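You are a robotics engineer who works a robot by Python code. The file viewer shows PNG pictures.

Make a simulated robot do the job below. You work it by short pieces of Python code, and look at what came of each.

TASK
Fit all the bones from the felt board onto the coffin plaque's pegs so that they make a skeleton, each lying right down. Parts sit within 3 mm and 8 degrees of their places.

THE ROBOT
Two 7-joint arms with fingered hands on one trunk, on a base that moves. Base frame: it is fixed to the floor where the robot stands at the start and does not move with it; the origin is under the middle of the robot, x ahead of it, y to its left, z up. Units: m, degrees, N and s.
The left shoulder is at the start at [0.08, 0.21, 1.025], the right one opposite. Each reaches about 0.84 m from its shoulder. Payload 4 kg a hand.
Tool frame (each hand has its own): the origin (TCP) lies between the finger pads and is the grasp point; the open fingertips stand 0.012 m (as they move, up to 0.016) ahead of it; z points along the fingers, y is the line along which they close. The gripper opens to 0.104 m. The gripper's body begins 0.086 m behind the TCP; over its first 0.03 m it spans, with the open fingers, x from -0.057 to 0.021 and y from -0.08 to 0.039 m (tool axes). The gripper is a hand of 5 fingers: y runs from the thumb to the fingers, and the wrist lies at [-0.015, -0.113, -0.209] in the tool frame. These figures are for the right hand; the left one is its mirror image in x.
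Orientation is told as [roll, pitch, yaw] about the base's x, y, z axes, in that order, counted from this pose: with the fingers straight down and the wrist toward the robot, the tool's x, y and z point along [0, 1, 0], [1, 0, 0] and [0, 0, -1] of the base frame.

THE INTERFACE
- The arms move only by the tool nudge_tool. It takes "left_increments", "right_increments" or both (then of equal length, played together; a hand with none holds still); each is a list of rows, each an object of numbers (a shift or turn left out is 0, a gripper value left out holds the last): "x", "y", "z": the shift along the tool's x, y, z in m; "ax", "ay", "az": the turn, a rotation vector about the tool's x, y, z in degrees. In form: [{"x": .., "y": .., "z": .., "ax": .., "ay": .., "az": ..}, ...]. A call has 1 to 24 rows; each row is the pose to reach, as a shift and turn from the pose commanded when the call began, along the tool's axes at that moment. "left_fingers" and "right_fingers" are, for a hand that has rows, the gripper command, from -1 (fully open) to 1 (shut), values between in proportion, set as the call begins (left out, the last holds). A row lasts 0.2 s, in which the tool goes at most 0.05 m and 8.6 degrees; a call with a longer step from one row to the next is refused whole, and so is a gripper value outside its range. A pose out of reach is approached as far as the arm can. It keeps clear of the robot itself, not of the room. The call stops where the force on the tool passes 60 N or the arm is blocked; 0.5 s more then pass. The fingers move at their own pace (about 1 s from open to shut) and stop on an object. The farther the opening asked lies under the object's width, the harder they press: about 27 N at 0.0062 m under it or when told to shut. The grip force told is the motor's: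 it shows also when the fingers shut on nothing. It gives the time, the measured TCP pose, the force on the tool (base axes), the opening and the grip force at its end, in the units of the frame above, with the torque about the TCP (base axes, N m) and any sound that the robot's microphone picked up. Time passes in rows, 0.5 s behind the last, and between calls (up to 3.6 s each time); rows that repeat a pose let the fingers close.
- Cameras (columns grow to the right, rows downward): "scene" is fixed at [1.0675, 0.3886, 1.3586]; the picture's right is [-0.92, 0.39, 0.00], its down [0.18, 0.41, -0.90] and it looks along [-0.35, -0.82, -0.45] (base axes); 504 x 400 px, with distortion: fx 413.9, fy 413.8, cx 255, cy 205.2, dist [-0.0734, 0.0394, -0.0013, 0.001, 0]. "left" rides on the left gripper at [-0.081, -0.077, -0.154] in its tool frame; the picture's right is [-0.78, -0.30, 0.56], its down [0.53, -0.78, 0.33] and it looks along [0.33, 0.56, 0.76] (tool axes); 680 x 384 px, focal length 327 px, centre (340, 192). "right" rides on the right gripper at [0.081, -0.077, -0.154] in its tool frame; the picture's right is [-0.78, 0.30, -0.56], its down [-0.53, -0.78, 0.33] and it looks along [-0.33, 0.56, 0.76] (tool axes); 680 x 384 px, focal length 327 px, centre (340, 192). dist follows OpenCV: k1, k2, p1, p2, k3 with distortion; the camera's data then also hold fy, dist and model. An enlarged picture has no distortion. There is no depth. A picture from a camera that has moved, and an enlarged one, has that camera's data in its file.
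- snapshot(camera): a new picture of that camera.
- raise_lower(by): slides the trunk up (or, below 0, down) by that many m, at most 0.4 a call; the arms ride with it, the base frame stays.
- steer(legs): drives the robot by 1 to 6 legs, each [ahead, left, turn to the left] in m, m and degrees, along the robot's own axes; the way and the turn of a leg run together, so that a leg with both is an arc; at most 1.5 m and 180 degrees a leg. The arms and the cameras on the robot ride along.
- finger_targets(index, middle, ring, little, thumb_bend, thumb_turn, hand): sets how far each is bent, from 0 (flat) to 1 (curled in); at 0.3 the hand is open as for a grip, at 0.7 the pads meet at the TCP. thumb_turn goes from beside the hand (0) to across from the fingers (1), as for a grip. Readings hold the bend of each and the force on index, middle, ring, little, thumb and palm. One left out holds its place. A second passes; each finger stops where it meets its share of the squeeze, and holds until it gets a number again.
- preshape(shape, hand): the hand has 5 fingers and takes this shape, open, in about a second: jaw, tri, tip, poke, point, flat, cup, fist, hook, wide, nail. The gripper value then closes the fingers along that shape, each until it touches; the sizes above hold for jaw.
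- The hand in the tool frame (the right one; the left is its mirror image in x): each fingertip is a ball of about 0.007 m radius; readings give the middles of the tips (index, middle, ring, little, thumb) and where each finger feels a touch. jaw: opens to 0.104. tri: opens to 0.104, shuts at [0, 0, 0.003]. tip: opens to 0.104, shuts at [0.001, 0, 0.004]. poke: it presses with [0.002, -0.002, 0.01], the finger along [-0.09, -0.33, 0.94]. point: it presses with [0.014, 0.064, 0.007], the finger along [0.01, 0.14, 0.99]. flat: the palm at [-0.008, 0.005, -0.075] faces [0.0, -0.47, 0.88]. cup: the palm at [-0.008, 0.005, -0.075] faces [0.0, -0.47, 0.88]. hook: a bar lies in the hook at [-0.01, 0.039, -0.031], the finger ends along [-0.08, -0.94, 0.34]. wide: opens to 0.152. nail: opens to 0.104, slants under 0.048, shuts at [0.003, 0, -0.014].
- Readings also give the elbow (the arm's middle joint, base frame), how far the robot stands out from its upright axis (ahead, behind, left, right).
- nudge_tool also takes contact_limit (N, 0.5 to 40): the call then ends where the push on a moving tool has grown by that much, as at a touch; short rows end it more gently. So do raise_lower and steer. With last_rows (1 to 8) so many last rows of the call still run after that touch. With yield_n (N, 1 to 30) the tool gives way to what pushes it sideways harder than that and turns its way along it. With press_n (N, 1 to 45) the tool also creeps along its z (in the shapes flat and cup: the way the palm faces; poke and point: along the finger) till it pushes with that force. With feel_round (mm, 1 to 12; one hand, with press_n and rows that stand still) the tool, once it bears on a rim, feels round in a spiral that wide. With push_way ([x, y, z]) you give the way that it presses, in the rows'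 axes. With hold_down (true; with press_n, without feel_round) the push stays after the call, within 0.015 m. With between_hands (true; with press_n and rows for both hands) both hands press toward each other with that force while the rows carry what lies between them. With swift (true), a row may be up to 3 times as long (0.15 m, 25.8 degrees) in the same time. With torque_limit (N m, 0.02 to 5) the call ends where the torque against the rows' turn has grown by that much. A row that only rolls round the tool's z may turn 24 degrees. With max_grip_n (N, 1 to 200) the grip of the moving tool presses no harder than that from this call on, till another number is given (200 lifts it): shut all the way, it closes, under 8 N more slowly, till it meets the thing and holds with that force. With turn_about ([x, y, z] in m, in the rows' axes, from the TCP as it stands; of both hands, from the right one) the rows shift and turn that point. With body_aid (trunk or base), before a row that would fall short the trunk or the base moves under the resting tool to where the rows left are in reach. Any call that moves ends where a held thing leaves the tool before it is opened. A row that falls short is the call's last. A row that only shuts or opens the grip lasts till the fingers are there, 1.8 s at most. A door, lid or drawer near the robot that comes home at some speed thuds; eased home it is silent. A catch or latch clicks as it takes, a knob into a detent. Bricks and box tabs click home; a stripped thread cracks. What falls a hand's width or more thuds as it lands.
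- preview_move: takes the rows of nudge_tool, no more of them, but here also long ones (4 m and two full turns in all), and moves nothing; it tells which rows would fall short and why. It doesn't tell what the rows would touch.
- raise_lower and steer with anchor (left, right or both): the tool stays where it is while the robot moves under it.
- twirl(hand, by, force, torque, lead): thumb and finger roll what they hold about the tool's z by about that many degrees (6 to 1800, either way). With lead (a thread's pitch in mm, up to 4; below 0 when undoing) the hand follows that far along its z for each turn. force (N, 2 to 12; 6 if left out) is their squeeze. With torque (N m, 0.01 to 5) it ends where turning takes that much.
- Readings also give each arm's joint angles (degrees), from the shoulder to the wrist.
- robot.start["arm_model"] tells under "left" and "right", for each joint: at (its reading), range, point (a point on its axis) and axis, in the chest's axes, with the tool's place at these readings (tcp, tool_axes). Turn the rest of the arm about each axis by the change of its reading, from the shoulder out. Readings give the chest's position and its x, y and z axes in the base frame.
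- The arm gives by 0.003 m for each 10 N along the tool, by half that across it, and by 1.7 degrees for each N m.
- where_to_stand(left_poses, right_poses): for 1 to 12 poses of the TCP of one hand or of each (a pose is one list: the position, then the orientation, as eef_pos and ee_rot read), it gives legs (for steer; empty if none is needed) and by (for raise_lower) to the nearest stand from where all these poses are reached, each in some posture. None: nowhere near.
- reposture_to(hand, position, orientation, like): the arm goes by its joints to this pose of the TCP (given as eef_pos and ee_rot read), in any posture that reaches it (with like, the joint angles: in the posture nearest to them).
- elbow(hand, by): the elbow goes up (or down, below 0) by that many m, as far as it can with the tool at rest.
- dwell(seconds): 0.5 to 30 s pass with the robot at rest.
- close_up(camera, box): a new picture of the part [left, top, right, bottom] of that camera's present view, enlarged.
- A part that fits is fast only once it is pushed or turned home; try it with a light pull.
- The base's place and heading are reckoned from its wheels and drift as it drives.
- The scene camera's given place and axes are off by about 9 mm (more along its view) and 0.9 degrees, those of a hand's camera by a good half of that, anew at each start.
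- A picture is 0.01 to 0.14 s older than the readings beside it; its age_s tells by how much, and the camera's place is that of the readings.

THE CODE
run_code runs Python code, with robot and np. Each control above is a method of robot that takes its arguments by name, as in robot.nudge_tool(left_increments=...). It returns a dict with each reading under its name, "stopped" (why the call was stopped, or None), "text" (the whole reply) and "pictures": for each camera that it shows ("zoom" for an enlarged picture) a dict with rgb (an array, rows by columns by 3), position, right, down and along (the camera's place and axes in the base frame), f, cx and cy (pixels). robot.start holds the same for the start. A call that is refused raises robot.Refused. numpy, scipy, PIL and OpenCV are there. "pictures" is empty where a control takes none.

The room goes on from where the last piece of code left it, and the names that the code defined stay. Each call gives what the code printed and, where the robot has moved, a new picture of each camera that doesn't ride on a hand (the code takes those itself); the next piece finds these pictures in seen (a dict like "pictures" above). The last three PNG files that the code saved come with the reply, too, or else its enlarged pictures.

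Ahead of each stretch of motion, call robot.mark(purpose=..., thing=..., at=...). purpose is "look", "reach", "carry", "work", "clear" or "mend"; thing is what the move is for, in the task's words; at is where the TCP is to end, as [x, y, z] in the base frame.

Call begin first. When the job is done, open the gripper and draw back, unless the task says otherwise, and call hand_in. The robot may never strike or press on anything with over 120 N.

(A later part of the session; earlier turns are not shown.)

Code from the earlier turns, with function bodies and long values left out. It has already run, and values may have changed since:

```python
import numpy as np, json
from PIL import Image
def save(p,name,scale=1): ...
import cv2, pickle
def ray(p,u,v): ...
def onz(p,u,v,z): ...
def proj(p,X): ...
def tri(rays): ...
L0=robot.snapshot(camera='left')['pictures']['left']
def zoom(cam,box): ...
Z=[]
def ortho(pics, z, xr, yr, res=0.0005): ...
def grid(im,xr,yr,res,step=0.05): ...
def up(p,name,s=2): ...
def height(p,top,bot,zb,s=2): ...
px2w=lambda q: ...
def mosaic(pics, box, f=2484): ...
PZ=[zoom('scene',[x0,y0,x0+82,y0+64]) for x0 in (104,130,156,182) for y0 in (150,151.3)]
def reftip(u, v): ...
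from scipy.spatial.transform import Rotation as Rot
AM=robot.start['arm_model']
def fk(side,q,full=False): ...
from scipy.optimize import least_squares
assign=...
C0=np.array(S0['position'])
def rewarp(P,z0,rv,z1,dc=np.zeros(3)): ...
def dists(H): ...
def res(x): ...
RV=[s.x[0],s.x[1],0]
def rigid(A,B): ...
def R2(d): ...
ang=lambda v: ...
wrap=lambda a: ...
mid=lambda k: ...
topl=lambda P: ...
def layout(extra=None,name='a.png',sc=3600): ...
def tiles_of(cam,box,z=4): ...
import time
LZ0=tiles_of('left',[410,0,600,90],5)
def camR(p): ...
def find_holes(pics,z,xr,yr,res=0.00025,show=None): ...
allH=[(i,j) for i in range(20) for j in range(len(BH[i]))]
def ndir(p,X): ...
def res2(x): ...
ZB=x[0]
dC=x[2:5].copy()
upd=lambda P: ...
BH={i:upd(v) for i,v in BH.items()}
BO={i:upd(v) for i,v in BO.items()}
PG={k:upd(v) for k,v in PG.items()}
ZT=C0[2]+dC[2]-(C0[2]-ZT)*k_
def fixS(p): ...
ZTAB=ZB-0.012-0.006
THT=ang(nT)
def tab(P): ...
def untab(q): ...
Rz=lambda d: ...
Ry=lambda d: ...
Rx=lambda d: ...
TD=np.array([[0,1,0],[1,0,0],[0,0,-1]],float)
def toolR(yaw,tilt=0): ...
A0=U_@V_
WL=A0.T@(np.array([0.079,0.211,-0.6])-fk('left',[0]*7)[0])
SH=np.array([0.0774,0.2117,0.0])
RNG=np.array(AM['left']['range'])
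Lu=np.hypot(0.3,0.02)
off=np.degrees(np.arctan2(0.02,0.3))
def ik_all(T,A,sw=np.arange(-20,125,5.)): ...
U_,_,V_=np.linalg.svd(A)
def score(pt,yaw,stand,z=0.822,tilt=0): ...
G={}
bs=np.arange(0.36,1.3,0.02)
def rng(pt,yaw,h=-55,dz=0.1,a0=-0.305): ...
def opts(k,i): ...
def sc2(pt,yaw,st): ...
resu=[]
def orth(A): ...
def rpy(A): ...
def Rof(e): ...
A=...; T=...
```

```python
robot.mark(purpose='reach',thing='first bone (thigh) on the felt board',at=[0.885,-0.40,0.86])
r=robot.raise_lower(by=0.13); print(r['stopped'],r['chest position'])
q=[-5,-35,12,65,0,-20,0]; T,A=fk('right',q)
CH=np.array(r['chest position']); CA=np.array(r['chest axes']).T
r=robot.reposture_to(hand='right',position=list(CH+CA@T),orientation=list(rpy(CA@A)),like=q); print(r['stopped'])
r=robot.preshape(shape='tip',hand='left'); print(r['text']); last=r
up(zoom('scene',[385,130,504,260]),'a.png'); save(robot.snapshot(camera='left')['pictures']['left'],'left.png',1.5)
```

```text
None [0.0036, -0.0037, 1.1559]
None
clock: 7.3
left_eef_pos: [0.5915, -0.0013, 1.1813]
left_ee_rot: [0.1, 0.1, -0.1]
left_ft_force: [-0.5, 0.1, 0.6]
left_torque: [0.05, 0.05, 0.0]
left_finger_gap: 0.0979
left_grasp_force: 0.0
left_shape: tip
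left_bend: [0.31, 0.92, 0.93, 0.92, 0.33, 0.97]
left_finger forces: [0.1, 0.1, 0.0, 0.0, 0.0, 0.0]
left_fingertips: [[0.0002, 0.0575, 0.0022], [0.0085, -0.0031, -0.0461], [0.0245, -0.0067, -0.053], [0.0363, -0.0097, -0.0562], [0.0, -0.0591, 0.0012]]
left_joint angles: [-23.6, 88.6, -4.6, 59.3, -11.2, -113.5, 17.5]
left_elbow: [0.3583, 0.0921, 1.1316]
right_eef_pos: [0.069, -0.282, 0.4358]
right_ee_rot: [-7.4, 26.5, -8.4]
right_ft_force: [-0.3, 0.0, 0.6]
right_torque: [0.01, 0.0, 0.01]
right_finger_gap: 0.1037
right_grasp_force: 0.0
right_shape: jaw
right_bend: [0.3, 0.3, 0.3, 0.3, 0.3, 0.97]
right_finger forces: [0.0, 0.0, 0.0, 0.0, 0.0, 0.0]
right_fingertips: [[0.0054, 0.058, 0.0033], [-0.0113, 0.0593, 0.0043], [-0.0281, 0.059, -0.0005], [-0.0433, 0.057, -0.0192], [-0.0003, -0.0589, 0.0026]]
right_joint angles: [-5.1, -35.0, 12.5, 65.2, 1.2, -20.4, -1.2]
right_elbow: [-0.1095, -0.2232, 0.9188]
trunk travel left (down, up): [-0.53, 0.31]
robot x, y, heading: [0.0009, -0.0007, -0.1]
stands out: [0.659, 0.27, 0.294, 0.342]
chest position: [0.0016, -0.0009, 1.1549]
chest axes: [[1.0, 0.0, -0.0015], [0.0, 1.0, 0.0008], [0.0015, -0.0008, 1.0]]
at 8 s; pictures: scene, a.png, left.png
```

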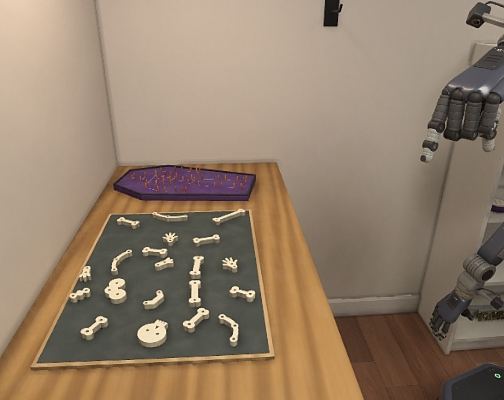

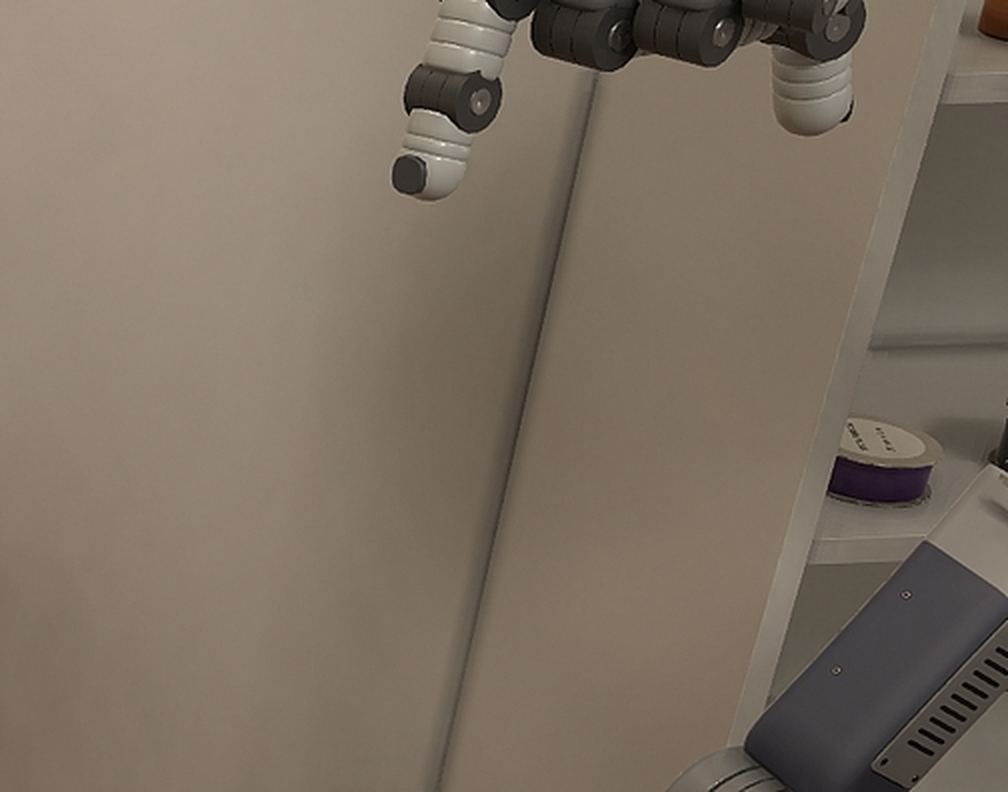

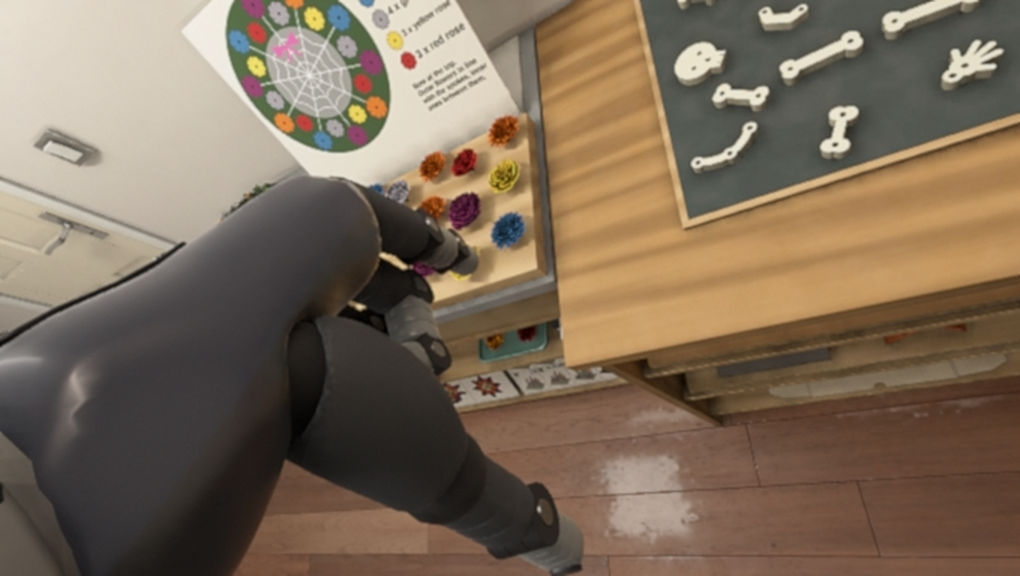

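```python
views=[]
def grab(box,z=4,stand=None,tag=''):
    pics=tiles_of('left',box,z); full=robot.snapshot(camera='left')['pictures']['left']
    v=dict(pics=pics,full=full,T=np.array(last['left_eef_pos']),A=Rof(last['left_ee_rot']),stand=STAND if stand is None else stand,tag=tag,tips=np.array(last['left_fingertips']))
    views.append(v); return v
STAND=0
views.append(dict(pics=LZ0,full=L0,T=np.array(robot.start['left_eef_pos']),A=Rof(robot.start['left_ee_rot']),stand=0,tag='start'))
v=grab([440,0,680,125],5,tag='raised')
DR=np.zeros(3)  # world = R2(DR[2]) @ odo + DR[:2]
def o2w(P): P=np.array(P,float); P[...,:2]=P[...,:2]@R2(DR[2]).T+DR[:2]; return P
def w2o(P): P=np.array(P,float); P[...,:2]=(P[...,:2]-DR[:2])@R2(DR[2]); return P
def base_now():
    b=last['robot x, y, heading']; return np.r_[tab(o2w(b[:2])),wrap(b[2]+DR[2]-THT)]
def leg_to(a0,b0,h):
    n=base_now(); D=R2(-n[2])@(np.array([a0,b0])-n[:2]); th=wrap(h-n[2])
    k=np.sinc(np.radians(th)/2/np.pi); v=R2(-th/2)@D/k
    return [float(v[0]),float(v[1]),float(th)]
def drive(a0,b0,h):
    global last,STAND
    lg=leg_to(a0,b0,h); last=robot.steer(legs=[lg]); STAND+=1
    print('leg',np.round(lg,3),'stopped',last['stopped'],'base',np.round(base_now(),3))
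print(base_now())
drive(-0.335,0.85,-55)
print(last['text'])
save(robot.snapshot(camera='left')['pictures']['left'],'left.png',1.5)
```

```text
[-0.67407606  0.81986275 18.5359886 ]
leg [  0.335   0.144 -73.536] stopped None base [ -0.35    0.854 -53.364]
clock: 14.6
left_eef_pos: [0.5039, -0.6366, 1.1823]
left_ee_rot: [0.1, 0.0, -72.0]
left_ft_force: [-0.3, 1.4, -0.9]
left_torque: [-0.02, -0.01, -0.02]
left_finger_gap: 0.0978
left_grasp_force: 0.1
left_shape: tip
left_bend: [0.31, 0.93, 0.95, 0.96, 0.3, 0.97]
left_finger forces: [0.0, 0.1, 0.0, 0.1, 0.1, 0.1]
left_fingertips: [[0.0002, 0.0575, 0.0022], [0.0093, -0.0042, -0.0473], [0.0248, -0.0077, -0.0555], [0.0366, -0.008, -0.0609], [-0.0001, -0.0596, 0.002]]
left_joint angles: [-23.7, 88.6, -4.6, 59.4, -11.2, -113.6, 17.5]
left_elbow: [0.5164, -0.3806, 1.1308]
right_eef_pos: [0.0751, -0.2259, 0.4371]
right_ee_rot: [-7.5, 26.3, -80.4]
right_ft_force: [0.3, 0.8, 0.0]
right_torque: [-0.03, -0.01, 0.02]
right_finger_gap: 0.1037
right_grasp_force: 0.0
right_shape: jaw
right_bend: [0.3, 0.3, 0.3, 0.3, 0.3, 0.97]
right_finger forces: [0.1, 0.1, 0.1, 0.0, 0.0, 0.0]
right_fingertips: [[0.0054, 0.058, 0.0033], [-0.0113, 0.0593, 0.0043], [-0.0281, 0.059, -0.0005], [-0.0433, 0.057, -0.0192], [-0.0003, -0.0589, 0.0026]]
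right_joint angles: [-5.1, -35.0, 12.5, 65.2, 1.3, -20.3, -1.2]
right_elbow: [0.0761, -0.0412, 0.9179]
trunk travel left (down, up): [-0.53, 0.31]
robot x, y, heading: [0.319, -0.0716, -72.0]
stands out: [0.658, 0.27, 0.294, 0.342]
chest position: [0.3208, -0.0746, 1.154]
chest axes: [[0.3109, -0.9504, -0.0008], [0.9504, 0.3109, 0.0009], [-0.0006, -0.001, 1.0]]
cut short: leg 1
at 15 s; pictures: scene, left.png
```

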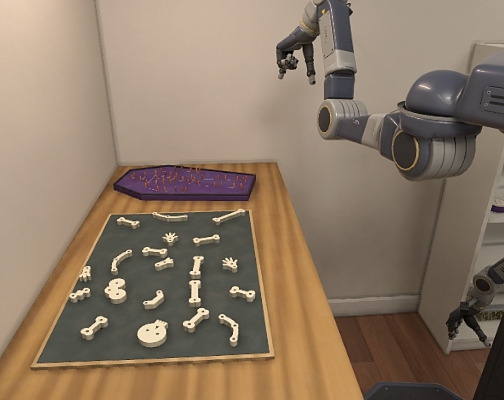

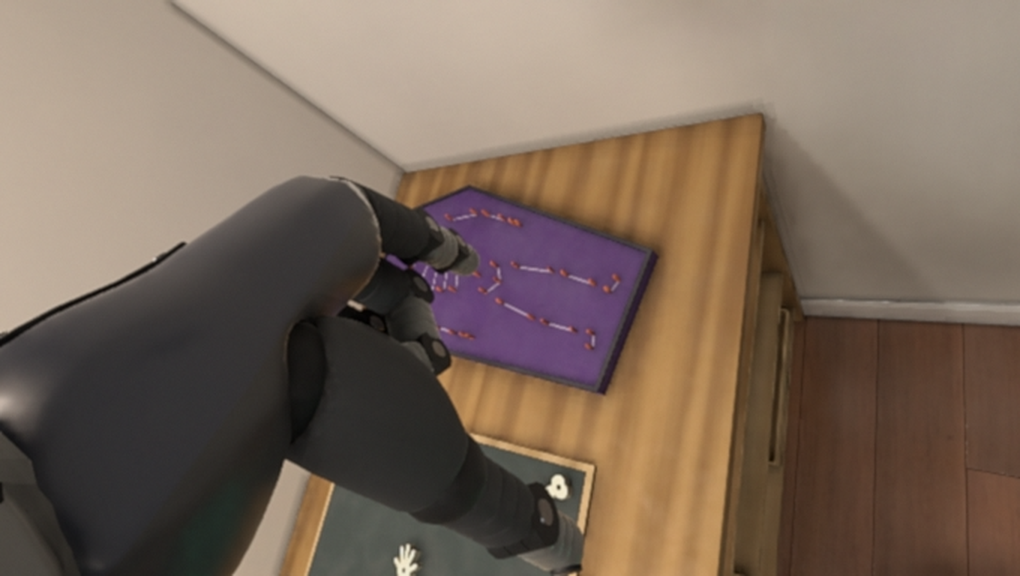

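```python
v=grab([275,115,445,270],6,tag='plaque from above')
v['pics']+=tiles_of('left',[250,300,400,384],5)
up(zoom('left',[440,60,640,384]),'a.png',2)
F=v['full']
print('floor corner',tab(onz(F,535,209,0)),'top corner',tab(onz(F,508,76,ZTAB)),tab(onz(F,481,383,ZTAB)),'back corner',tab(onz(F,270,114,ZTAB)),'floor edge',tab(onz(F,520,380,0)))
xr=(0.5,1.0);yr=(-1.1,-0.5)
o=ortho(v['pics'],ZT,xr,yr,0.0005)
for k in PG:
    for q in PG[k]: cv2.circle(o,(int((yr[1]-q[1])/0.0005),int((xr[1]-q[0])/0.0005)),3,(0,255,0),1)
Image.fromarray(o).save('b.png')
```

```text
floor corner [ 0.04108863 -0.0047904 ] top corner [ 0.01023674 -0.00528541] [-0.00124161  0.48400271] back corner [ 0.63010532 -0.00527149] floor edge [0.04258582 0.5760795 ]
at 18 s; pictures: a.png, b.png
```

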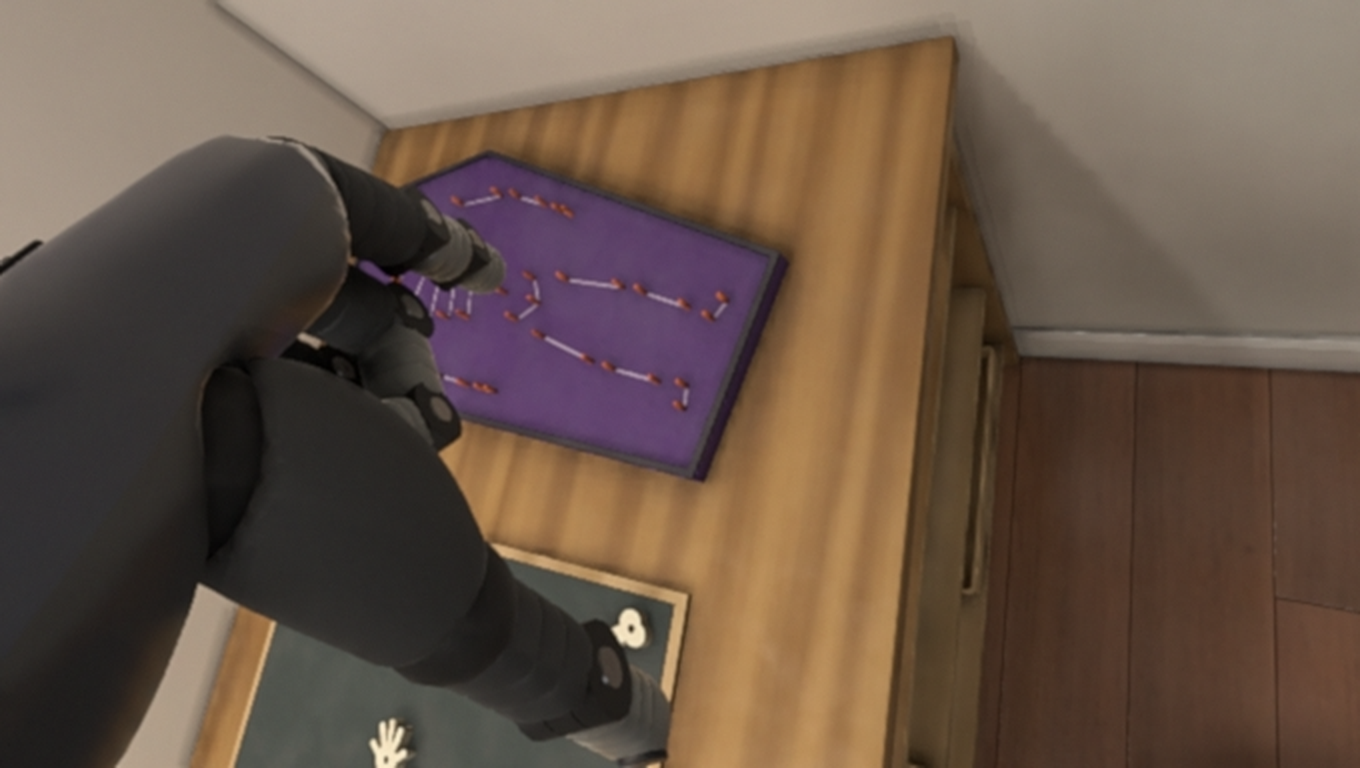

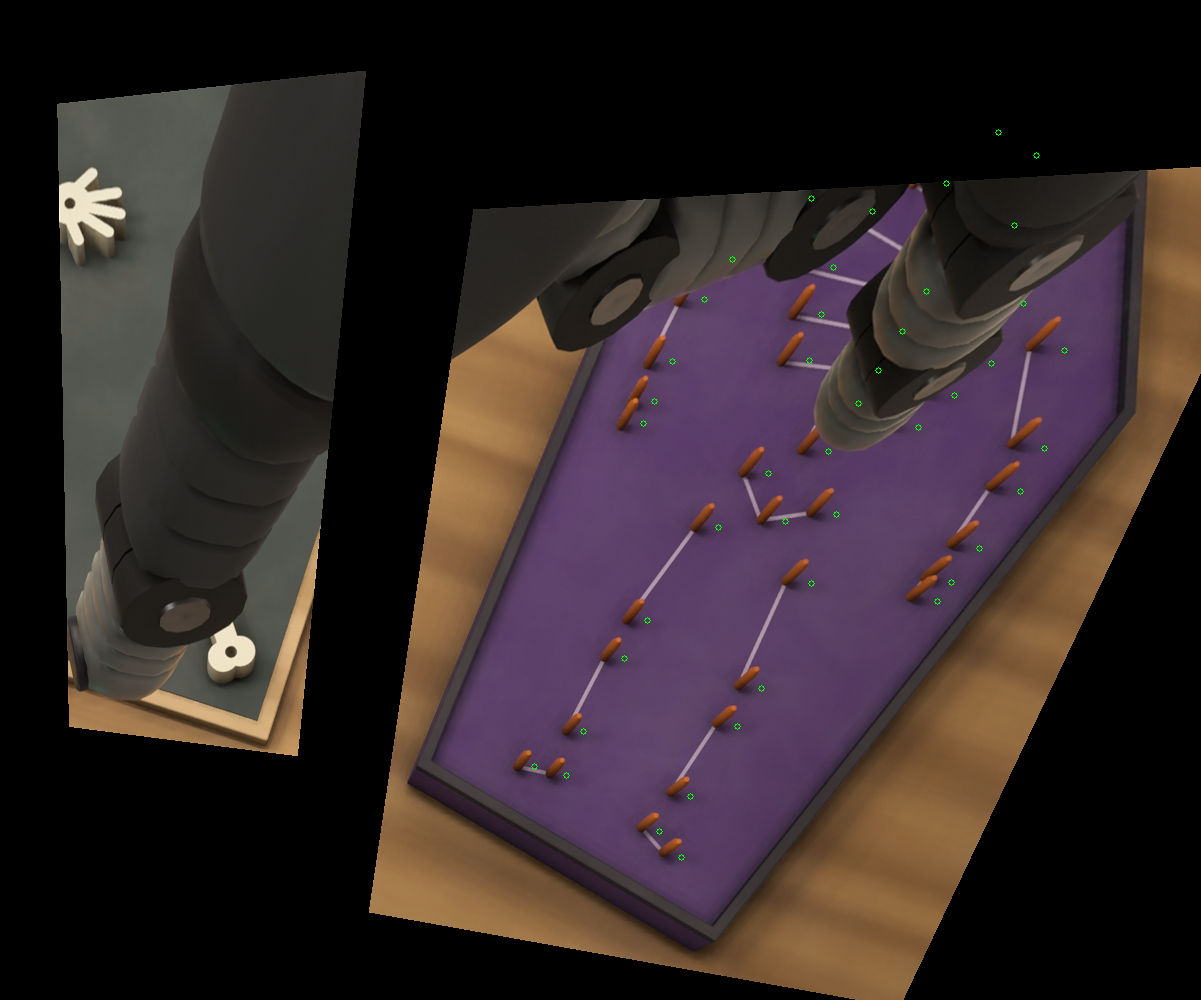

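```python
from scipy.spatial import ConvexHull
def vmosaic(pics):
    f=max(p['f'] for p in pics)
    x0=min(-p['cx']/p['f'] for p in pics); x1=max((p['rgb'].shape[1]-1-p['cx'])/p['f'] for p in pics)
    y0=min(-p['cy']/p['f'] for p in pics); y1=max((p['rgb'].shape[0]-1-p['cy'])/p['f'] for p in pics)
    w=int((x1-x0)*f); h=int((y1-y0)*f); cx=-x0*f; cy=-y0*f
    out=np.zeros((h,w,3),np.float32);W=np.zeros((h,w),np.float32)
    for p in pics:
        hh,ww=p['rgb'].shape[:2]; s=f/p['f']
        M=np.array([[s,0,cx-s*p['cx']],[0,s,cy-s*p['cy']]])
        U,V=np.meshgrid(np.arange(ww),np.arange(hh)); wt=np.minimum(np.minimum(U,ww-1-U),np.minimum(V,hh-1-V)).astype(np.float32)
        wt=cv2.warpAffine(wt,M,(w,h)); out+=cv2.warpAffine(p['rgb'],M,(w,h),flags=cv2.INTER_CUBIC,borderMode=cv2.BORDER_REPLICATE)*wt[...,None]; W+=wt
    p0=pics[0]
    return dict(rgb=np.clip(out/np.maximum(W,1e-6)[...,None],0,255).astype(np.uint8),f=f,cx=cx,cy=cy,position=np.array(p0['position']),right=p0['right'],down=p0['down'],along=p0['along'])
def prep(v):
    if 'M' not in v:
        v['M']=vmosaic(v['pics']); v['R']=camR(v['M']); v['p']=v['M']['position']; del v['pics']
    return v
for v in views: prep(v)
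ms=[(v['A'].T@(v['p']-v['T']),v['A'].T@v['R']) for v in views]
print([np.round(m[0],4) for m in ms]); PM0=np.mean([m[0] for m in ms],0); RM0=orth(np.mean([m[1] for m in ms],0)); print(np.round(RM0,4))
HE=np.zeros(6)
def hand_cam(v,he=None,dr=None):
    he=HE if he is None else he; dr=DR if dr is None else dr
    A=v['R']@RM0.T; p=v['p']+A@he[:3]; R=Rot.from_rotvec(A@he[3:]).as_matrix()@v['R']
    W=Rz(dr[2]); return W@p+np.r_[dr[:2],0],W@R
def withpose(M,p,R):
    q=dict(M); q['position']=p; q['right'],q['down'],q['along']=R.T; return q
def samp(img,uv):
    return cv2.remap(img,uv[...,0].astype(np.float32),uv[...,1].astype(np.float32),cv2.INTER_LINEAR)
PEGD=dict(r=0.0025,h=0.017,hc=0.0035,rt=0.0012)
cth=np.linspace(0,2*np.pi,24,endpoint=False); CIR=np.c_[np.cos(cth),np.sin(cth)]
def peg_sil(cam,xy,zp,n=48,d=None,z0=0):
    d=d or PEGD
    P=np.vstack([np.c_[xy+CIR*r_,np.full(24,zp+z_)] for r_,z_ in((d['r'],z0),(d['r'],d['h']-d['hc']),(d['rt'],d['h']))])
    uv=proj(cam,P); H=uv[ConvexHull(uv).vertices]; H=np.vstack([H,H[:1]])
    s=np.r_[0,np.cumsum(np.linalg.norm(np.diff(H,axis=0),axis=1))]; t=(np.arange(n)+.5)/n*s[-1]
    pt=np.c_[np.interp(t,s,H[:,0]),np.interp(t,s,H[:,1])]; i=np.searchsorted(s,t)-1; e=H[i+1]-H[i]; e/=np.linalg.norm(e,axis=1)[:,None]
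    nr=np.c_[e[:,1],-e[:,0]]; nr*=np.sign(((pt-pt.mean(0))*nr).sum(1))[:,None]
    return pt,nr
def edge_along(prof,ts,lo_in):
    # prof: n x m, falling edge from inside to outside; returns offset and strength
    g=-np.gradient(prof,axis=1); i=g[:,2:-2].argmax(1)+2; r_=np.arange(len(g))
    w=np.clip(g-0.5*g[r_,i][:,None],0,None)*(np.abs(np.arange(g.shape[1])[None]-i[:,None])<=max(4,g.shape[1]//6))
    return (w*ts).sum(1)/np.maximum(w.sum(1),1e-9),g[r_,i]
def meas_peg(cam,xy,zp,rng_mm=1.6,z0=0,ret=False):
    img=cam['rgb']; mid_=np.r_[xy,zp+PEGD['h']/2]; c=proj(cam,mid_); pxmm=cam['f']/((mid_-cam['position'])@cam['along'])/1000
    if not(5<c[0]<img.shape[1]-5 and 5<c[1]<img.shape[0]-5): return None
    pt,nr=peg_sil(cam,xy,zp,z0=z0); sh=np.zeros(2)
    for it,rg in enumerate((rng_mm,0.9,0.7)):
        L=max(rg*pxmm,4); ts=np.linspace(-L,L,41); S=samp(img,pt[:,None]+sh+nr[:,None]*ts[None,:,None]).astype(float)
        o=S[...,0]/(S[...,2]+12); o=np.log(np.maximum(o,.3)); lin=S[...,0]-1.0*S[...,2]
        d,g=edge_along(lin,ts,0); ins=o[:,:6].mean(1); outs=o[:,-6:].mean(1)
        ok=(ins>0.45)&(outs<0.2)&(S[:,-6:,2].mean(1)>S[:,-6:,1].mean(1)+3)
        if ok.sum()<(14 if it==0 else 26): return None
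        Am=np.c_[nr,np.ones(len(nr))]; w=ok*1.0
        for _ in range(4):
            sol=np.linalg.lstsq(np.vstack([Am*w[:,None],[0,0,0.7]]),np.r_[d*w,0],rcond=None)[0]; e=d-Am@sol; w=ok/np.sqrt(1+(e/max(0.15*pxmm,0.5))**2)
        sh=sh+sol[:2]
    if np.linalg.eigvalsh((nr*w[:,None]).T@(nr*w[:,None]))[0]<2.5: return None
    if ret: return pt+(sh-sol[:2])+nr*d[:,None],ok
    return (c+sh-[cam['cx'],cam['cy']])/cam['f']
def meas_hole(cam,xy,z,rng_mm=1.6):
    img=cam['rgb']; c3=np.r_[xy,z]; c=proj(cam,c3)
    if not(5<c[0]<img.shape[1]-5 and 5<c[1]<img.shape[0]-5): return None
    xy=np.array(xy,float); rad=0.0032
    for it,rg in enumerate((rng_mm,1.0,0.9)):
        ts=np.linspace(-rg,rg,41)/1000; P=xy+CIR[:,None]*(rad+ts)[None,:,None]
        S=samp(img,proj(cam,np.concatenate([P,np.full(P.shape[:2]+(1,),z)],-1))).astype(float).mean(2)
        d,g=edge_along(-S,ts,0); outs=S[:,-6:].mean(1); ins=S[:,:6].mean(1)
        ok=(outs>0.85*np.percentile(outs,80))&(outs>90)&(outs-ins>0.12*outs)
        if ok.sum()<(10 if it==0 else 16): return None
        Am=np.c_[CIR,np.ones(24)]; w=ok*1.0
        for _ in range(4):
            sol=np.linalg.lstsq(np.vstack([Am*w[:,None],[0,0,0.7]]),np.r_[d*w,0],rcond=None)[0]; e=d-Am@sol; w=ok/np.sqrt(1+(e/0.00012)**2)
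        xy=xy+sol[:2]
    if abs(sol[2])>0.0005 or np.sqrt((w**2*e**2).sum()/(w**2).sum())>0.00025: return None
    return (proj(cam,np.r_[xy,z])-[cam['cx'],cam['cy']])/cam['f']
allP=[(k,j) for k in PG for j in range(len(PG[k]))]
ZP=ZT-0.017
SM=vmosaic(Z); SPM=vmosaic(PZ); SR0=camR(SM); SE=np.r_[dC,RV]
def scene_cam(se=None):
    se=SE if se is None else se; return C0+se[:3],Rot.from_rotvec(se[3:]).as_matrix()@SR0
cs_=withpose(SM,*scene_cam()); cp_=withpose(SPM,*scene_cam())
sobs=[('h',n,meas_hole(cs_,BH[i][j],ZB)) for n,(i,j) in enumerate(allH)]+[('p',n,meas_peg(cp_,PG[k][j],ZP)) for n,(k,j) in enumerate(allP)]
print([(a_,b_) for a_,b_,c_ in sobs if c_ is None]); sobs=[o_ for o_ in sobs if o_[2] is not None]
onboard=set(range(20)); placed=set()
def coarse(v,span=0.03,rots=(0,)):
    cam=withpose(v['M'],*hand_cam(v)); img=cv2.GaussianBlur(cam['rgb'],(0,0),2).astype(np.float32)
    og=np.clip((img[...,0]-img[...,2]-30)/40,0,1)*(img[...,1]<0.62*img[...,0]); lum=img.mean(2)
    wh=((lum>150)&(img[...,2]>0.62*img[...,0])).astype(np.float32)
    Pp=np.array([np.r_[PG[k][j],ZP+z_] for k,j in allP if k not in placed for z_ in(0.003,0.008,0.013)]).reshape(-1,3)
    Hc=np.array([np.r_[BH[i][j],ZB] for i,j in allH if i in onboard]).reshape(-1,3); Hr=(Hc[:,None]+np.c_[CIR[::4]*0.0048,np.zeros(6)][None]).reshape(-1,3)
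    g=np.arange(-span,span+1e-6,0.001); D=np.stack(np.meshgrid(g,g,indexing='ij'),-1).reshape(-1,2); D3=np.c_[D,np.zeros(len(D))]
    c0=o2w(v['T']); best=None
    def sm(im,P,r_):
        if len(P)==0: return np.zeros((len(D),0))
        P=(P-c0)@Rz(r_).T+c0; Q=P[None]+D3[:,None]; return samp(im,proj(cam,Q))*(((Q-cam['position'])@cam['along'])>0.05)
    for r_ in rots:
        ring=sm(wh,Hr,r_).reshape(len(D),len(Hc),6).mean(2)
        sc=sm(og.astype(np.float32),Pp,r_).sum(1)/3+(ring**2*(1-sm(wh,Hc,r_))).sum(1); i=sc.argmax()
        if best is None or sc[i]>best[0]: best=(sc[i],D[i],r_)
    # seen = Rz(r)(P-c0)+c0+D  -> new drift maps seen back onto the map
    Ri=R2(-best[2]); return np.r_[Ri@(DR[:2]-c0[:2]-best[1])+c0[:2],DR[2]-best[2]],best
def measure(v,dr):
    cam=withpose(v['M'],*hand_cam(v,dr=dr)); front=lambda P:(P-cam['position'])@cam['along']>0.08
    ob=[('h',n,meas_hole(cam,BH[i][j],ZB)) for n,(i,j) in enumerate(allH) if i in onboard and front(np.r_[BH[i][j],ZB])]
    ob+=[('p',n,meas_peg(cam,PG[k][j],ZP)) for n,(k,j) in enumerate(allP) if k not in placed and front(np.r_[PG[k][j],ZP])]
    v['obs']=[o_ for o_ in ob if o_[2] is not None]; return len(v['obs'])
for v in views:
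    dr,b_=coarse(v,rots=(-1,-.5,0,.5,1)); v['dr']=dr; print(v['tag'],b_,measure(v,dr))
```

```text
[array([-0.0824, -0.0777, -0.1554]), array([-0.0814, -0.076 , -0.1541]), array([-0.0815, -0.0763, -0.1528])]
[[-0.7767  0.5334  0.3351]
 [-0.2947 -0.7779  0.555 ]
 [ 0.5567  0.3323  0.7613]]
[]
start (np.float32(7.0), array([0.006, 0.004]), -0.5) 7
raised (np.float32(16.0), array([0.006, 0.003]), 0) 16
plaque from above (np.float32(27.908422), array([7.00000000e-03, 2.77555756e-17]), 1) 25
at 18 s; pictures: none, as the robot has not moved
```

```python
for v in views: print(v['tag'],v['p'],v['full']['position'],v['T'])
print([robot.snapshot(camera='left')['pictures']['left']['position'] for _ in range(2)])
from scipy.sparse import lil_matrix
nH=len(allH); nP=len(allP); STD={}
SIGV=np.r_[[0.0005]*3,[np.radians(0.05)]*3]
extra_res=[]
def BA(vs=None,verbose=True,write=True):
    global HE,SE,ZB,ZP,ZT,DR
    vs=[v for v in (vs or views) if v.get('obs')]
    st=sorted({v['stand'] for v in vs}-{0})
    for s_ in st: STD.setdefault(s_,[v['dr'] for v in vs if v['stand']==s_][0])
    L0_=np.array([BH[i][j] for i,j in allH]+[PG[k][j] for k,j in allP])
    x0=np.r_[HE,SE,ZB,ZP,L0_.ravel(),np.concatenate([STD[s_]*[1,1,np.pi/180] for s_ in st]),np.zeros(6*len(vs))]
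    iL=14; iS=iL+L0_.size; iV=iS+3*len(st)
    def pk(ob): return np.array([n+(nH if t=='p' else 0) for t,n,_ in ob]),np.array([o_[2] for o_ in ob])
    OB=[pk(v['obs']) for v in vs]; SO=pk(sobs)
    def f(x):
        L=np.c_[x[iL:iS].reshape(-1,2),np.r_[[x[12]]*nH,[x[13]+PEGD['h']/2]*nP]]
        r=[x[:3]/0.003,x[3:6]/np.radians(0.3),x[6:9]/0.006,x[9:12]/np.radians(0.55)]
        p,R=scene_cam(x[6:12]); d=(L[SO[0]]-p)@R; r.append(((d[:,:2]/d[:,2:]-SO[1])/0.00007).ravel())
        for n,v in enumerate(vs):
            dr=np.zeros(3) if v['stand']==0 else x[iS+3*st.index(v['stand']):][:3]*[1,1,180/np.pi]
            p,R=hand_cam(v,x[:6],dr); e=x[iV+6*n:][:6]; p=p+e[:3]; R=Rot.from_rotvec(e[3:]).as_matrix()@R
            d=(L[OB[n][0]]-p)@R; sg=np.hypot(0.0001,0.00007/d[:,2:]); r.append(((d[:,:2]/d[:,2:]-OB[n][1])/sg).ravel()); r.append(e/SIGV)
        for fn in extra_res: r.append(np.atleast_1d(fn(x)))
        return np.concatenate(r)
    s=least_squares(f,x0,x_scale=0.001,loss='soft_l1',f_scale=2.5,max_nfev=25); x=s.x
    sd=np.sqrt(np.diag(np.linalg.pinv(s.jac.T@s.jac)))
    if verbose:
        print('rms',np.sqrt(np.mean(s.fun**2)).round(2),'HE mm',np.round(x[:3]*1000,2),'+-',np.round(sd[:3]*1000,2),'deg',np.round(np.degrees(x[3:6]),2),'+-',np.round(np.degrees(sd[3:6]),2))
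        print('SE',np.round(x[6:9]*1000,1),np.round(np.degrees(x[9:12]),2),'ZB,ZP',np.round(x[12:14],4),np.round(sd[12:14],4))
        for n,v in list(enumerate(vs))[-8:]: print(' ',v['tag'],v['stand'],len(v['obs']),np.round(x[iV+6*n:][:3]*1000,2),np.round(np.degrees(x[iV+6*n+3:][:3]),2))
    if write:
        HE=x[:6].copy();SE=x[6:12].copy();ZB=x[12];ZP=x[13];ZT=ZP+PEGD['h']; L=x[iL:iS].reshape(-1,2)
        old={i:BH[i].copy() for i in BH}
        for n,(i,j) in enumerate(allH): BH[i][j]=L[n]
        for n,(k,j) in enumerate(allP): PG[k][j]=L[nH+n]
        for i in BH:
            R,t,_=rigid(old[i],BH[i]); BO[i]=BO[i]@R.T+t
        for n,s_ in enumerate(st): STD[s_]=x[iS+3*n:][:3]*[1,1,180/np.pi]
        if STAND in STD: DR=STD[STAND].copy()
        for n,v in enumerate(vs): v['e']=x[iV+6*n:][:6].copy()
    return s
BH={i:np.array(BH[i]) for i in BH}
t0=time.time(); s=BA(); print(time.time()-t0,DR,base_now())
for k,i in assign.items(): print(k,np.round(dists(BH[i])*1000,1),np.round(dists(PG[k])*1000,1))
```

```text
start [ 0.5151 -0.0824  1.2062] [ 0.5151 -0.0824  1.2062] [5.9270e-01 1.0000e-04 1.0508e+00]
raised [ 0.5156 -0.0828  1.3354] [ 0.5156 -0.0828  1.3355] [ 0.5915 -0.0013  1.1813]
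plaque from above [ 0.4026 -0.5893  1.335 ] [ 0.4026 -0.5893  1.335 ] [ 0.5039 -0.6366  1.1823]
[array([ 0.4026, -0.5893,  1.335 ]), array([ 0.4026, -0.5893,  1.335 ])]
rms 0.37 HE mm [0.73 0.84 1.13] +- [2.79 2.81 2.76] deg [ 0.2  -0.48  0.08] +- [0.05 0.06 0.24]
SE [-3.4 -2.9  4.7] [-0.44  0.46  0.27] ZB,ZP [0.8254 0.8226] [0.0038 0.0038]
  start 0 7 [ 0.51 -0.05 -0.15] [-0.   -0.03 -0.01]
  raised 0 16 [-0.48  0.07  0.22] [-0.02  0.03  0.  ]
  plaque from above 1 25 [-0.    0.   -0.11] [ 0.02 -0.01 -0.  ]
4.501898527145386 [ 0.01112876  0.00401764 -0.5561521 ] [ -0.34042131   0.858536   -53.9201635 ]
collar [87.9] [88.]
handL [12.] [11.8]
farmL [35.] [35.1]
uarmL [50.] [50.1]
rib3 [35.  64.  34.9] [34.3 63.7 35.1]
thighL [57.9] [57.9]
rib1 [48.2 92.1 48.1] [48.1 91.9 47.9]
handR [12.2] [12.1]
thighR [58.] [57.9]
shinL [42.] [42.]
footR [17.1] [17.1]
shinR [42.] [41.9]
jaw [40.] [39.9]
uarmR [50.1] [49.9]
skull [22.] [22.]
rib2 [41.2 77.7 41.4] [40.8 77.7 41.7]
pelvis [25.6 40.1 25.7] [25.6 39.9 25.6]
footL [17.] [17.]
farmR [35.1] [35.]
spine [28.] [27.9]
at 20 s; pictures: none, as the robot has not moved
```

```python
def cur():
    return o2w(last['left_eef_pos']),Rz(DR[2])@Rof(last['left_ee_rot'])
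def yaw_of(A): return ang(A[:2,1])
def gval(w): return float(np.clip(1-2*w/0.104,-1,1))
def row(T0,A0,T,A):
    d=A0.T@(np.asarray(T)-T0); rv=Rot.from_matrix(A0.T@A).as_rotvec(degrees=True)
    return dict(x=float(d[0]),y=float(d[1]),z=float(d[2]),ax=float(rv[0]),ay=float(rv[1]),az=float(rv[2]))
def ease(n,e=0.3):
    t=np.linspace(0,1,201); v=np.minimum(1,np.minimum((t+0.03)/e,(1.03-t)/e)); s=np.r_[0,np.cumsum((v[1:]+v[:-1])/2)]; s/=s[-1]
    return np.interp(np.arange(1,n+1)/n,t,s)
def plan(T1,yaw1,up=0.0,down=0.0,via=None,dyaw=None,vmax=0.04,wmax=8.0,start=None,tilt=0):
    T0,A0=start or cur(); T1=np.array(T1,float); y0=yaw_of(A0)
    dy=wrap(yaw1-y0) if dyaw is None else dyaw
    u=np.linspace(0,1,400)
    C=[T0]+([T0+[0,0,up]]*2 if up else [])+([np.array(v_) for v_ in via] if via is not None else [])+([T1+[0,0,down]]*2 if down else [])+[T1]
    from math import comb
    n=len(C)-1; B=np.array([comb(n,i)*u**i*(1-u)**(n-i) for i in range(n+1)]).T; P=B@np.array(C)
    h=np.r_[0,np.cumsum(np.linalg.norm(np.diff(P[:,:2],axis=0),axis=1))]; fr=h/h[-1] if h[-1]>1e-3 else u
    E0=Rot.from_matrix(toolR(y0).T@A0).as_rotvec(degrees=True); E1=np.array([0,tilt,0.])
    cost=np.r_[0,np.cumsum(np.maximum(np.linalg.norm(np.diff(P,axis=0),axis=1)/vmax,np.hypot(dy,np.linalg.norm(E1-E0))*np.diff(fr)/wmax))]
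    for N in range(2,60):
        s_=ease(N,0.25 if N<18 else 0.12)
        if np.diff(np.r_[0,s_]).max()*cost[-1]<=1.0: break
    uu=np.interp(s_*cost[-1],cost,u); out=[]
    for w in uu:
        f_=np.interp(w,u,fr); out.append((np.array([np.interp(w,u,P[:,k]) for k in range(3)]),toolR(y0+dy*f_)@Rot.from_rotvec(E0*(1-f_)+E1*f_,degrees=True).as_matrix()))
    return out
def rows_of(path,start=None):
    T0,A0=start or cur(); return [row(T0,A0,T,A) for T,A in path]
def status():
    T,A=cur(); print('t',last['clock'],'stop',last['stopped'],'tab',np.round(np.r_[tab(T),T[2]],4),'yaw',round(wrap(yaw_of(A)-THT),1),'rp',last['left_ee_rot'][:2],'F',last['left_ft_force'],'gap',last['left_finger_gap'],'grip',last['left_grasp_force'],'q',last['left_joint angles'],'elb',np.round(np.r_[tab(o2w(last['left_elbow'])),last['left_elbow'][2]],2),'chest z',last['chest position'][2])
    keys=set(l.split(':')[0] for l in robot.start['text'].split('\n'))
    for l in last['text'].split('\n'):
        if l.split(':')[0] not in keys: print('  >>',l)
def go(path,**kw):
    global last
    st=cur()
    while path:
        seg,path=path[:24],path[24:]
        last=robot.nudge_tool(left_increments=rows_of(seg,st),**kw); st=seg[-1]
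        if last['stopped']: break
    status()
def preview(path,start=None):
    r=robot.preview_move(left_increments=rows_of(path[:24],start)); print('preview',len(path),r['text'].replace('\n',' | '))
ZF=ZB-0.012
c_=BH[5].mean(0); yw=ang(BH[5][1]-BH[5][0])-90
p=plan(np.r_[c_,ZF+0.05],yw,down=0.04); preview(p)
```

```text
preview 18 every row is in reach | left fingertips at the last pose, as now bent (base frame): [[0.922, -0.411, 0.861], [0.868, -0.379, 0.91], [0.872, -0.363, 0.918], [0.875, -0.353, 0.924], [0.813, -0.366, 0.861]]
at 22 s; pictures: scene
```

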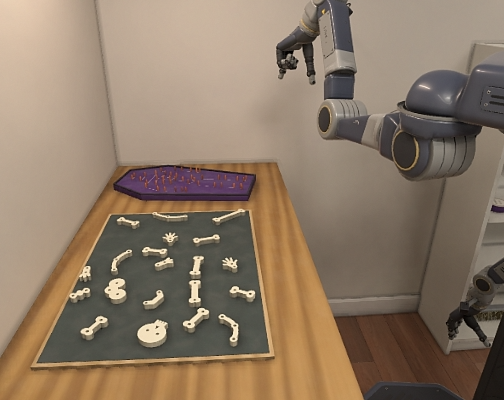

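```python
robot.mark(purpose='reach',thing='thigh bone',at=[float(a_) for a_ in w2o(np.r_[c_,ZF+0.012])])
go(plan(np.r_[c_,ZF+0.09],yw,down=0.02),left_fingers=gval(0.032))
print(last['left_fingertips'])
save(robot.snapshot(camera='left')['pictures']['left'],'left.png',2)
```

```text
t 26.8 stop None tab [0.2797 0.7263 0.9032] yaw -4.5 rp [-0.2, -0.1] F [0.1, 0.5, -0.3] gap 0.0329 grip 0.0 q [-20.6, 48.0, 61.4, 104.8, -42.2, -84.6, -10.3] elb [-0.08  0.7   0.95] chest z 1.1555
  >> left joints allow a turn about the tool's z of: [70.0, -170.0]
[[0.0, 0.0228, 0.0047], [0.0093, -0.0042, -0.0473], [0.0248, -0.0077, -0.0555], [0.0368, -0.008, -0.0628], [0.0003, -0.0232, 0.003]]
at 27 s; pictures: scene, left.png
```

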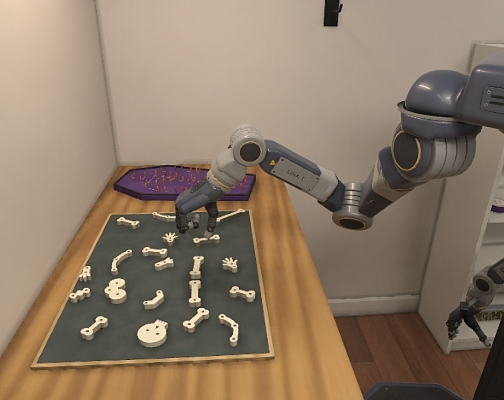

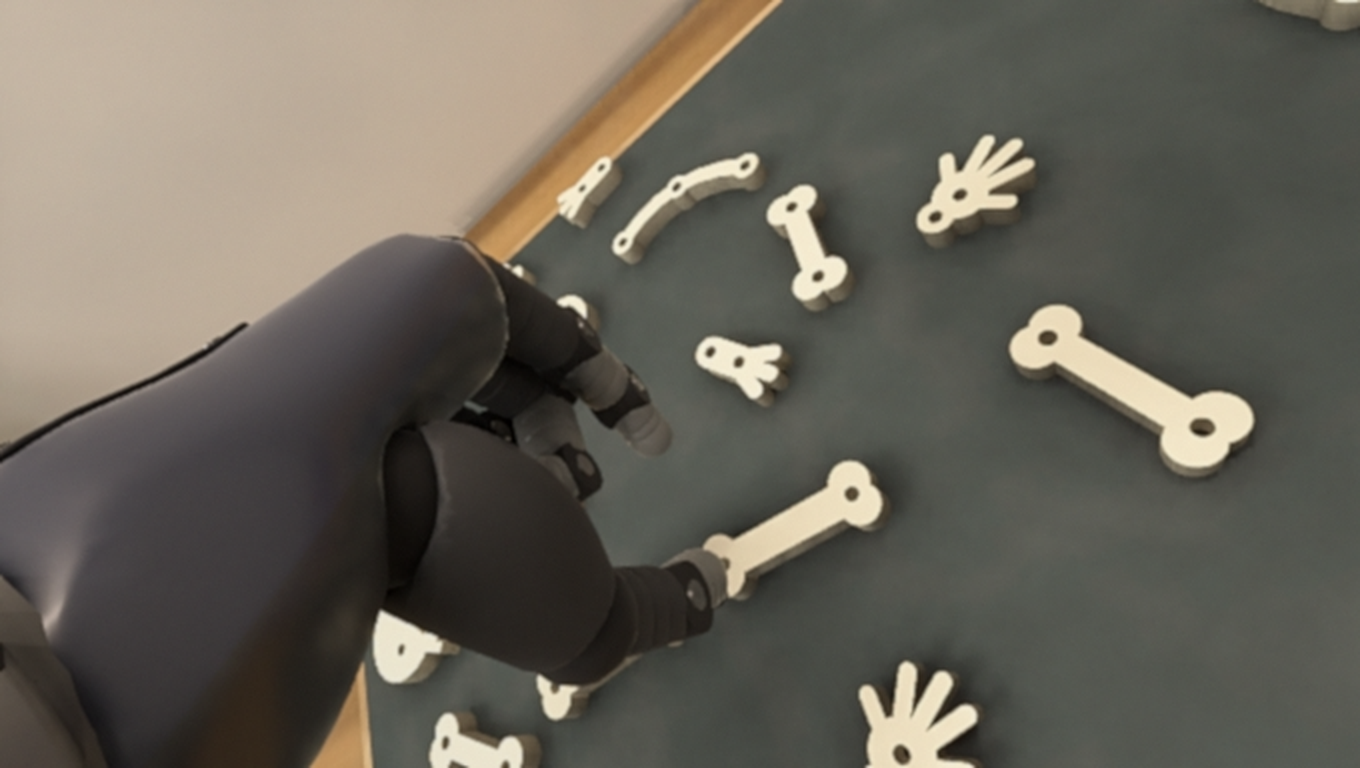

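```python
v=prep(grab([270,50,640,384],4,tag='over thighL'))
v['dr'],b_=coarse(v,0.012); print(b_,measure(v,v['dr'])); s=BA(); print(DR)
def drawtips(cam,T,A,tips,rs=(0.007,0.007)):
    im=cam['rgb'].copy()
    for t_,r_ in zip(tips[[0,4]],rs):
        P=T+A@t_; c=proj(cam,P); z_=(P-cam['position'])@cam['along']; cv2.circle(im,(int(c[0]*16),int(c[1]*16)),int(16*r_*cam['f']/z_),(0,255,0),1,cv2.LINE_AA,4)
    return im
def toolcam(M,he=None):
    he=HE if he is None else he
    return withpose(M,PM0+he[:3],Rot.from_rotvec(he[3:]).as_matrix()@RM0)
PM0=np.array([-0.0812,-0.0768,-0.1541])
z1=vmosaic(tiles_of('left',[280,180,393,320],6))
Image.fromarray(drawtips(toolcam(z1),np.zeros(3),np.eye(3),v['tips'])).save('a.png')
zs=zoom('scene',[160,185,244,251]); T,A=cur()
Image.fromarray(drawtips(withpose(zs,*scene_cam()),T,A,v['tips'])).resize((1008,792),Image.LANCZOS).save('b.png')
print([np.round(v_['A'].T@(v_['p']-v_['T']),4) for v_ in views])
```

```text
(np.float32(15.655036), array([ 0.006, -0.001]), 0) 15
rms 0.48 HE mm [ 4.53 -3.53  0.96] +- [1.71 1.47 2.74] deg [ 0.18 -0.5   0.26] +- [0.04 0.05 0.2 ]
SE [-7.7 -2.1  3.9] [-0.48  0.48  0.08] ZB,ZP [0.8269 0.8241] [0.0029 0.0029]
  start 0 7 [ 0.44 -0.06 -0.02] [-0.   -0.02 -0.  ]
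  raised 0 16 [-0.38  0.07  0.21] [-0.01  0.06  0.  ]
  plaque from above 1 25 [0.2  0.03 0.14] [ 0.01 -0.    0.01]
  over thighL 1 15 [-0.2  -0.03 -0.37] [-0.02 -0.04 -0.01]
[ 0.00302954  0.00424691 -0.58656313]
[array([-0.0824, -0.0777, -0.1554]), array([-0.0814, -0.076 , -0.1541]), array([-0.0815, -0.0763, -0.1528]), array([-0.0811, -0.0767, -0.1551])]
at 27 s; pictures: a.png, b.png
```

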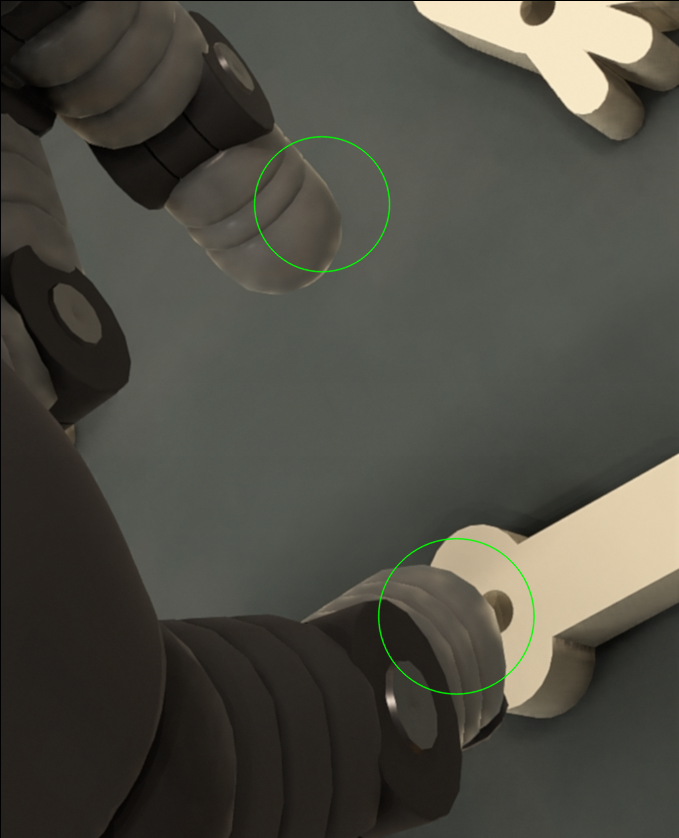

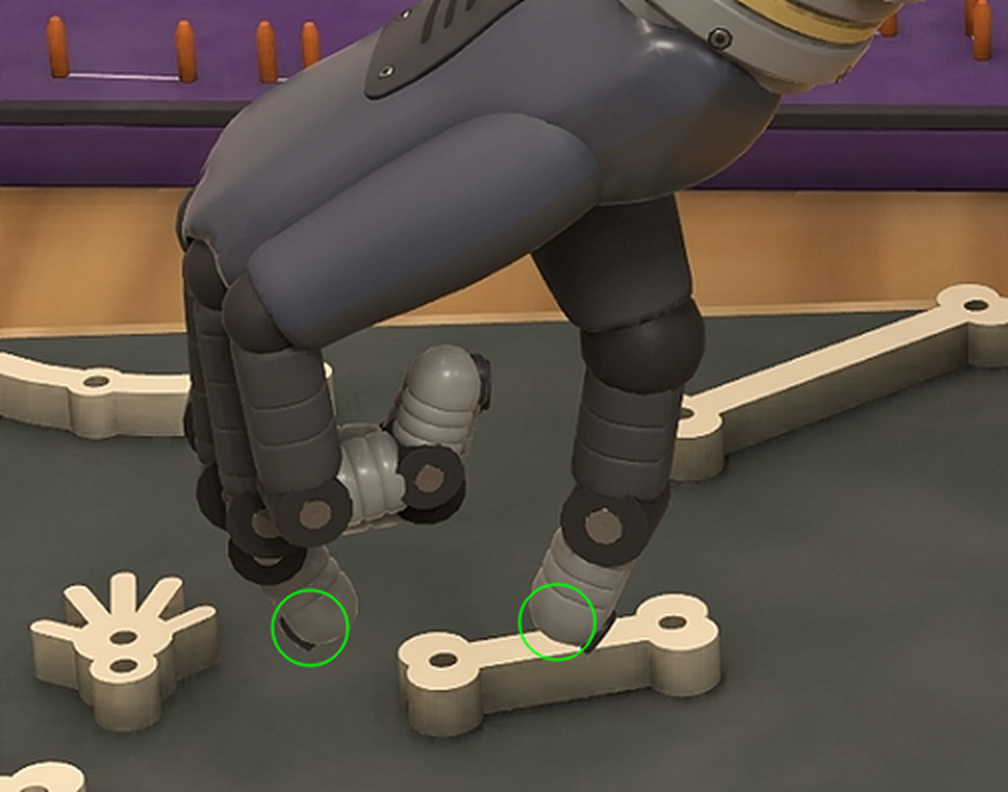

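```python
tipobs=[(v['tips'][0],(np.array([276,228])-[z1['cx'],z1['cy']])/z1['f'],0.0005),(v['tips'][4],(np.array([420,650])-[z1['cx'],z1['cy']])/z1['f'],0.001)]
def r_tips(x):
    r=[]
    for t_,n,sg in tipobs:
        d=(t_-PM0-x[:3])@(Rot.from_rotvec(x[3:6]).as_matrix()@RM0); r+=list((d[:2]/d[2]-n)*d[2]/sg)
    return r
Tm=(v['T']+v['p']-v['R']@RM0.T@PM0)/2; Am=v['R']@RM0.T
stip=[(Tm+Am@v['tips'][j],((np.array(uv)+.5)/2-.5-[zs['cx'],zs['cy']])/zs['f']) for j,uv in((0,(319,607)),(4,(568,607)))]
iS_=14+2*(nH+nP)
def r_stip(x):
    p,R=scene_cam(x[6:12]); dr=x[iS_:iS_+3]; r=[]
    for P,n in stip:
        d=(Rz(np.degrees(dr[2]))@P+np.r_[dr[:2],0]-p)@R; r+=list((d[:2]/d[2]-n)*d[2]/0.0008)
    return r
extra_res[:]=[r_tips,r_stip]
s=BA(); print(DR,np.round(s.fun[-8:],1)); T,A=cur(); print(A.T@(np.r_[BH[5].mean(0),ZB]-T))
Image.fromarray(drawtips(toolcam(z1),np.zeros(3),np.eye(3),v['tips'])).save('a.png')
Image.fromarray(drawtips(withpose(zs,*scene_cam()),T,A,v['tips'])).resize((1008,792),Image.LANCZOS).save('b.png')
```

```text
rms 0.51 HE mm [ 1.57 -1.79  4.94] +- [0.51 0.55 0.76] deg [ 0.17 -0.49  0.52] +- [0.04 0.05 0.11]
SE [-1.6 -5.6  0.8] [-0.47  0.48 -0.18] ZB,ZP [0.8214 0.8187] [0.0006 0.0006]
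  start 0 7 [ 0.46 -0.05 -0.05] [-0.   -0.02 -0.  ]
  raised 0 16 [-0.45  0.09  0.53] [-0.02  0.05  0.01]
  plaque from above 1 25 [0.5  0.06 0.3 ] [ 0.02 -0.03  0.01]
  over thighL 1 15 [-0.28 -0.11 -0.92] [-0.02 -0.03 -0.02]
[ 0.00380258  0.00217175 -0.57576982] [ 0.8 -0.2 -0.7 -0.1 -0.2  0.8 -0.5 -0.7]
[-0.00029547  0.0042126   0.08182315]
at 27 s; pictures: a.png, b.png
```

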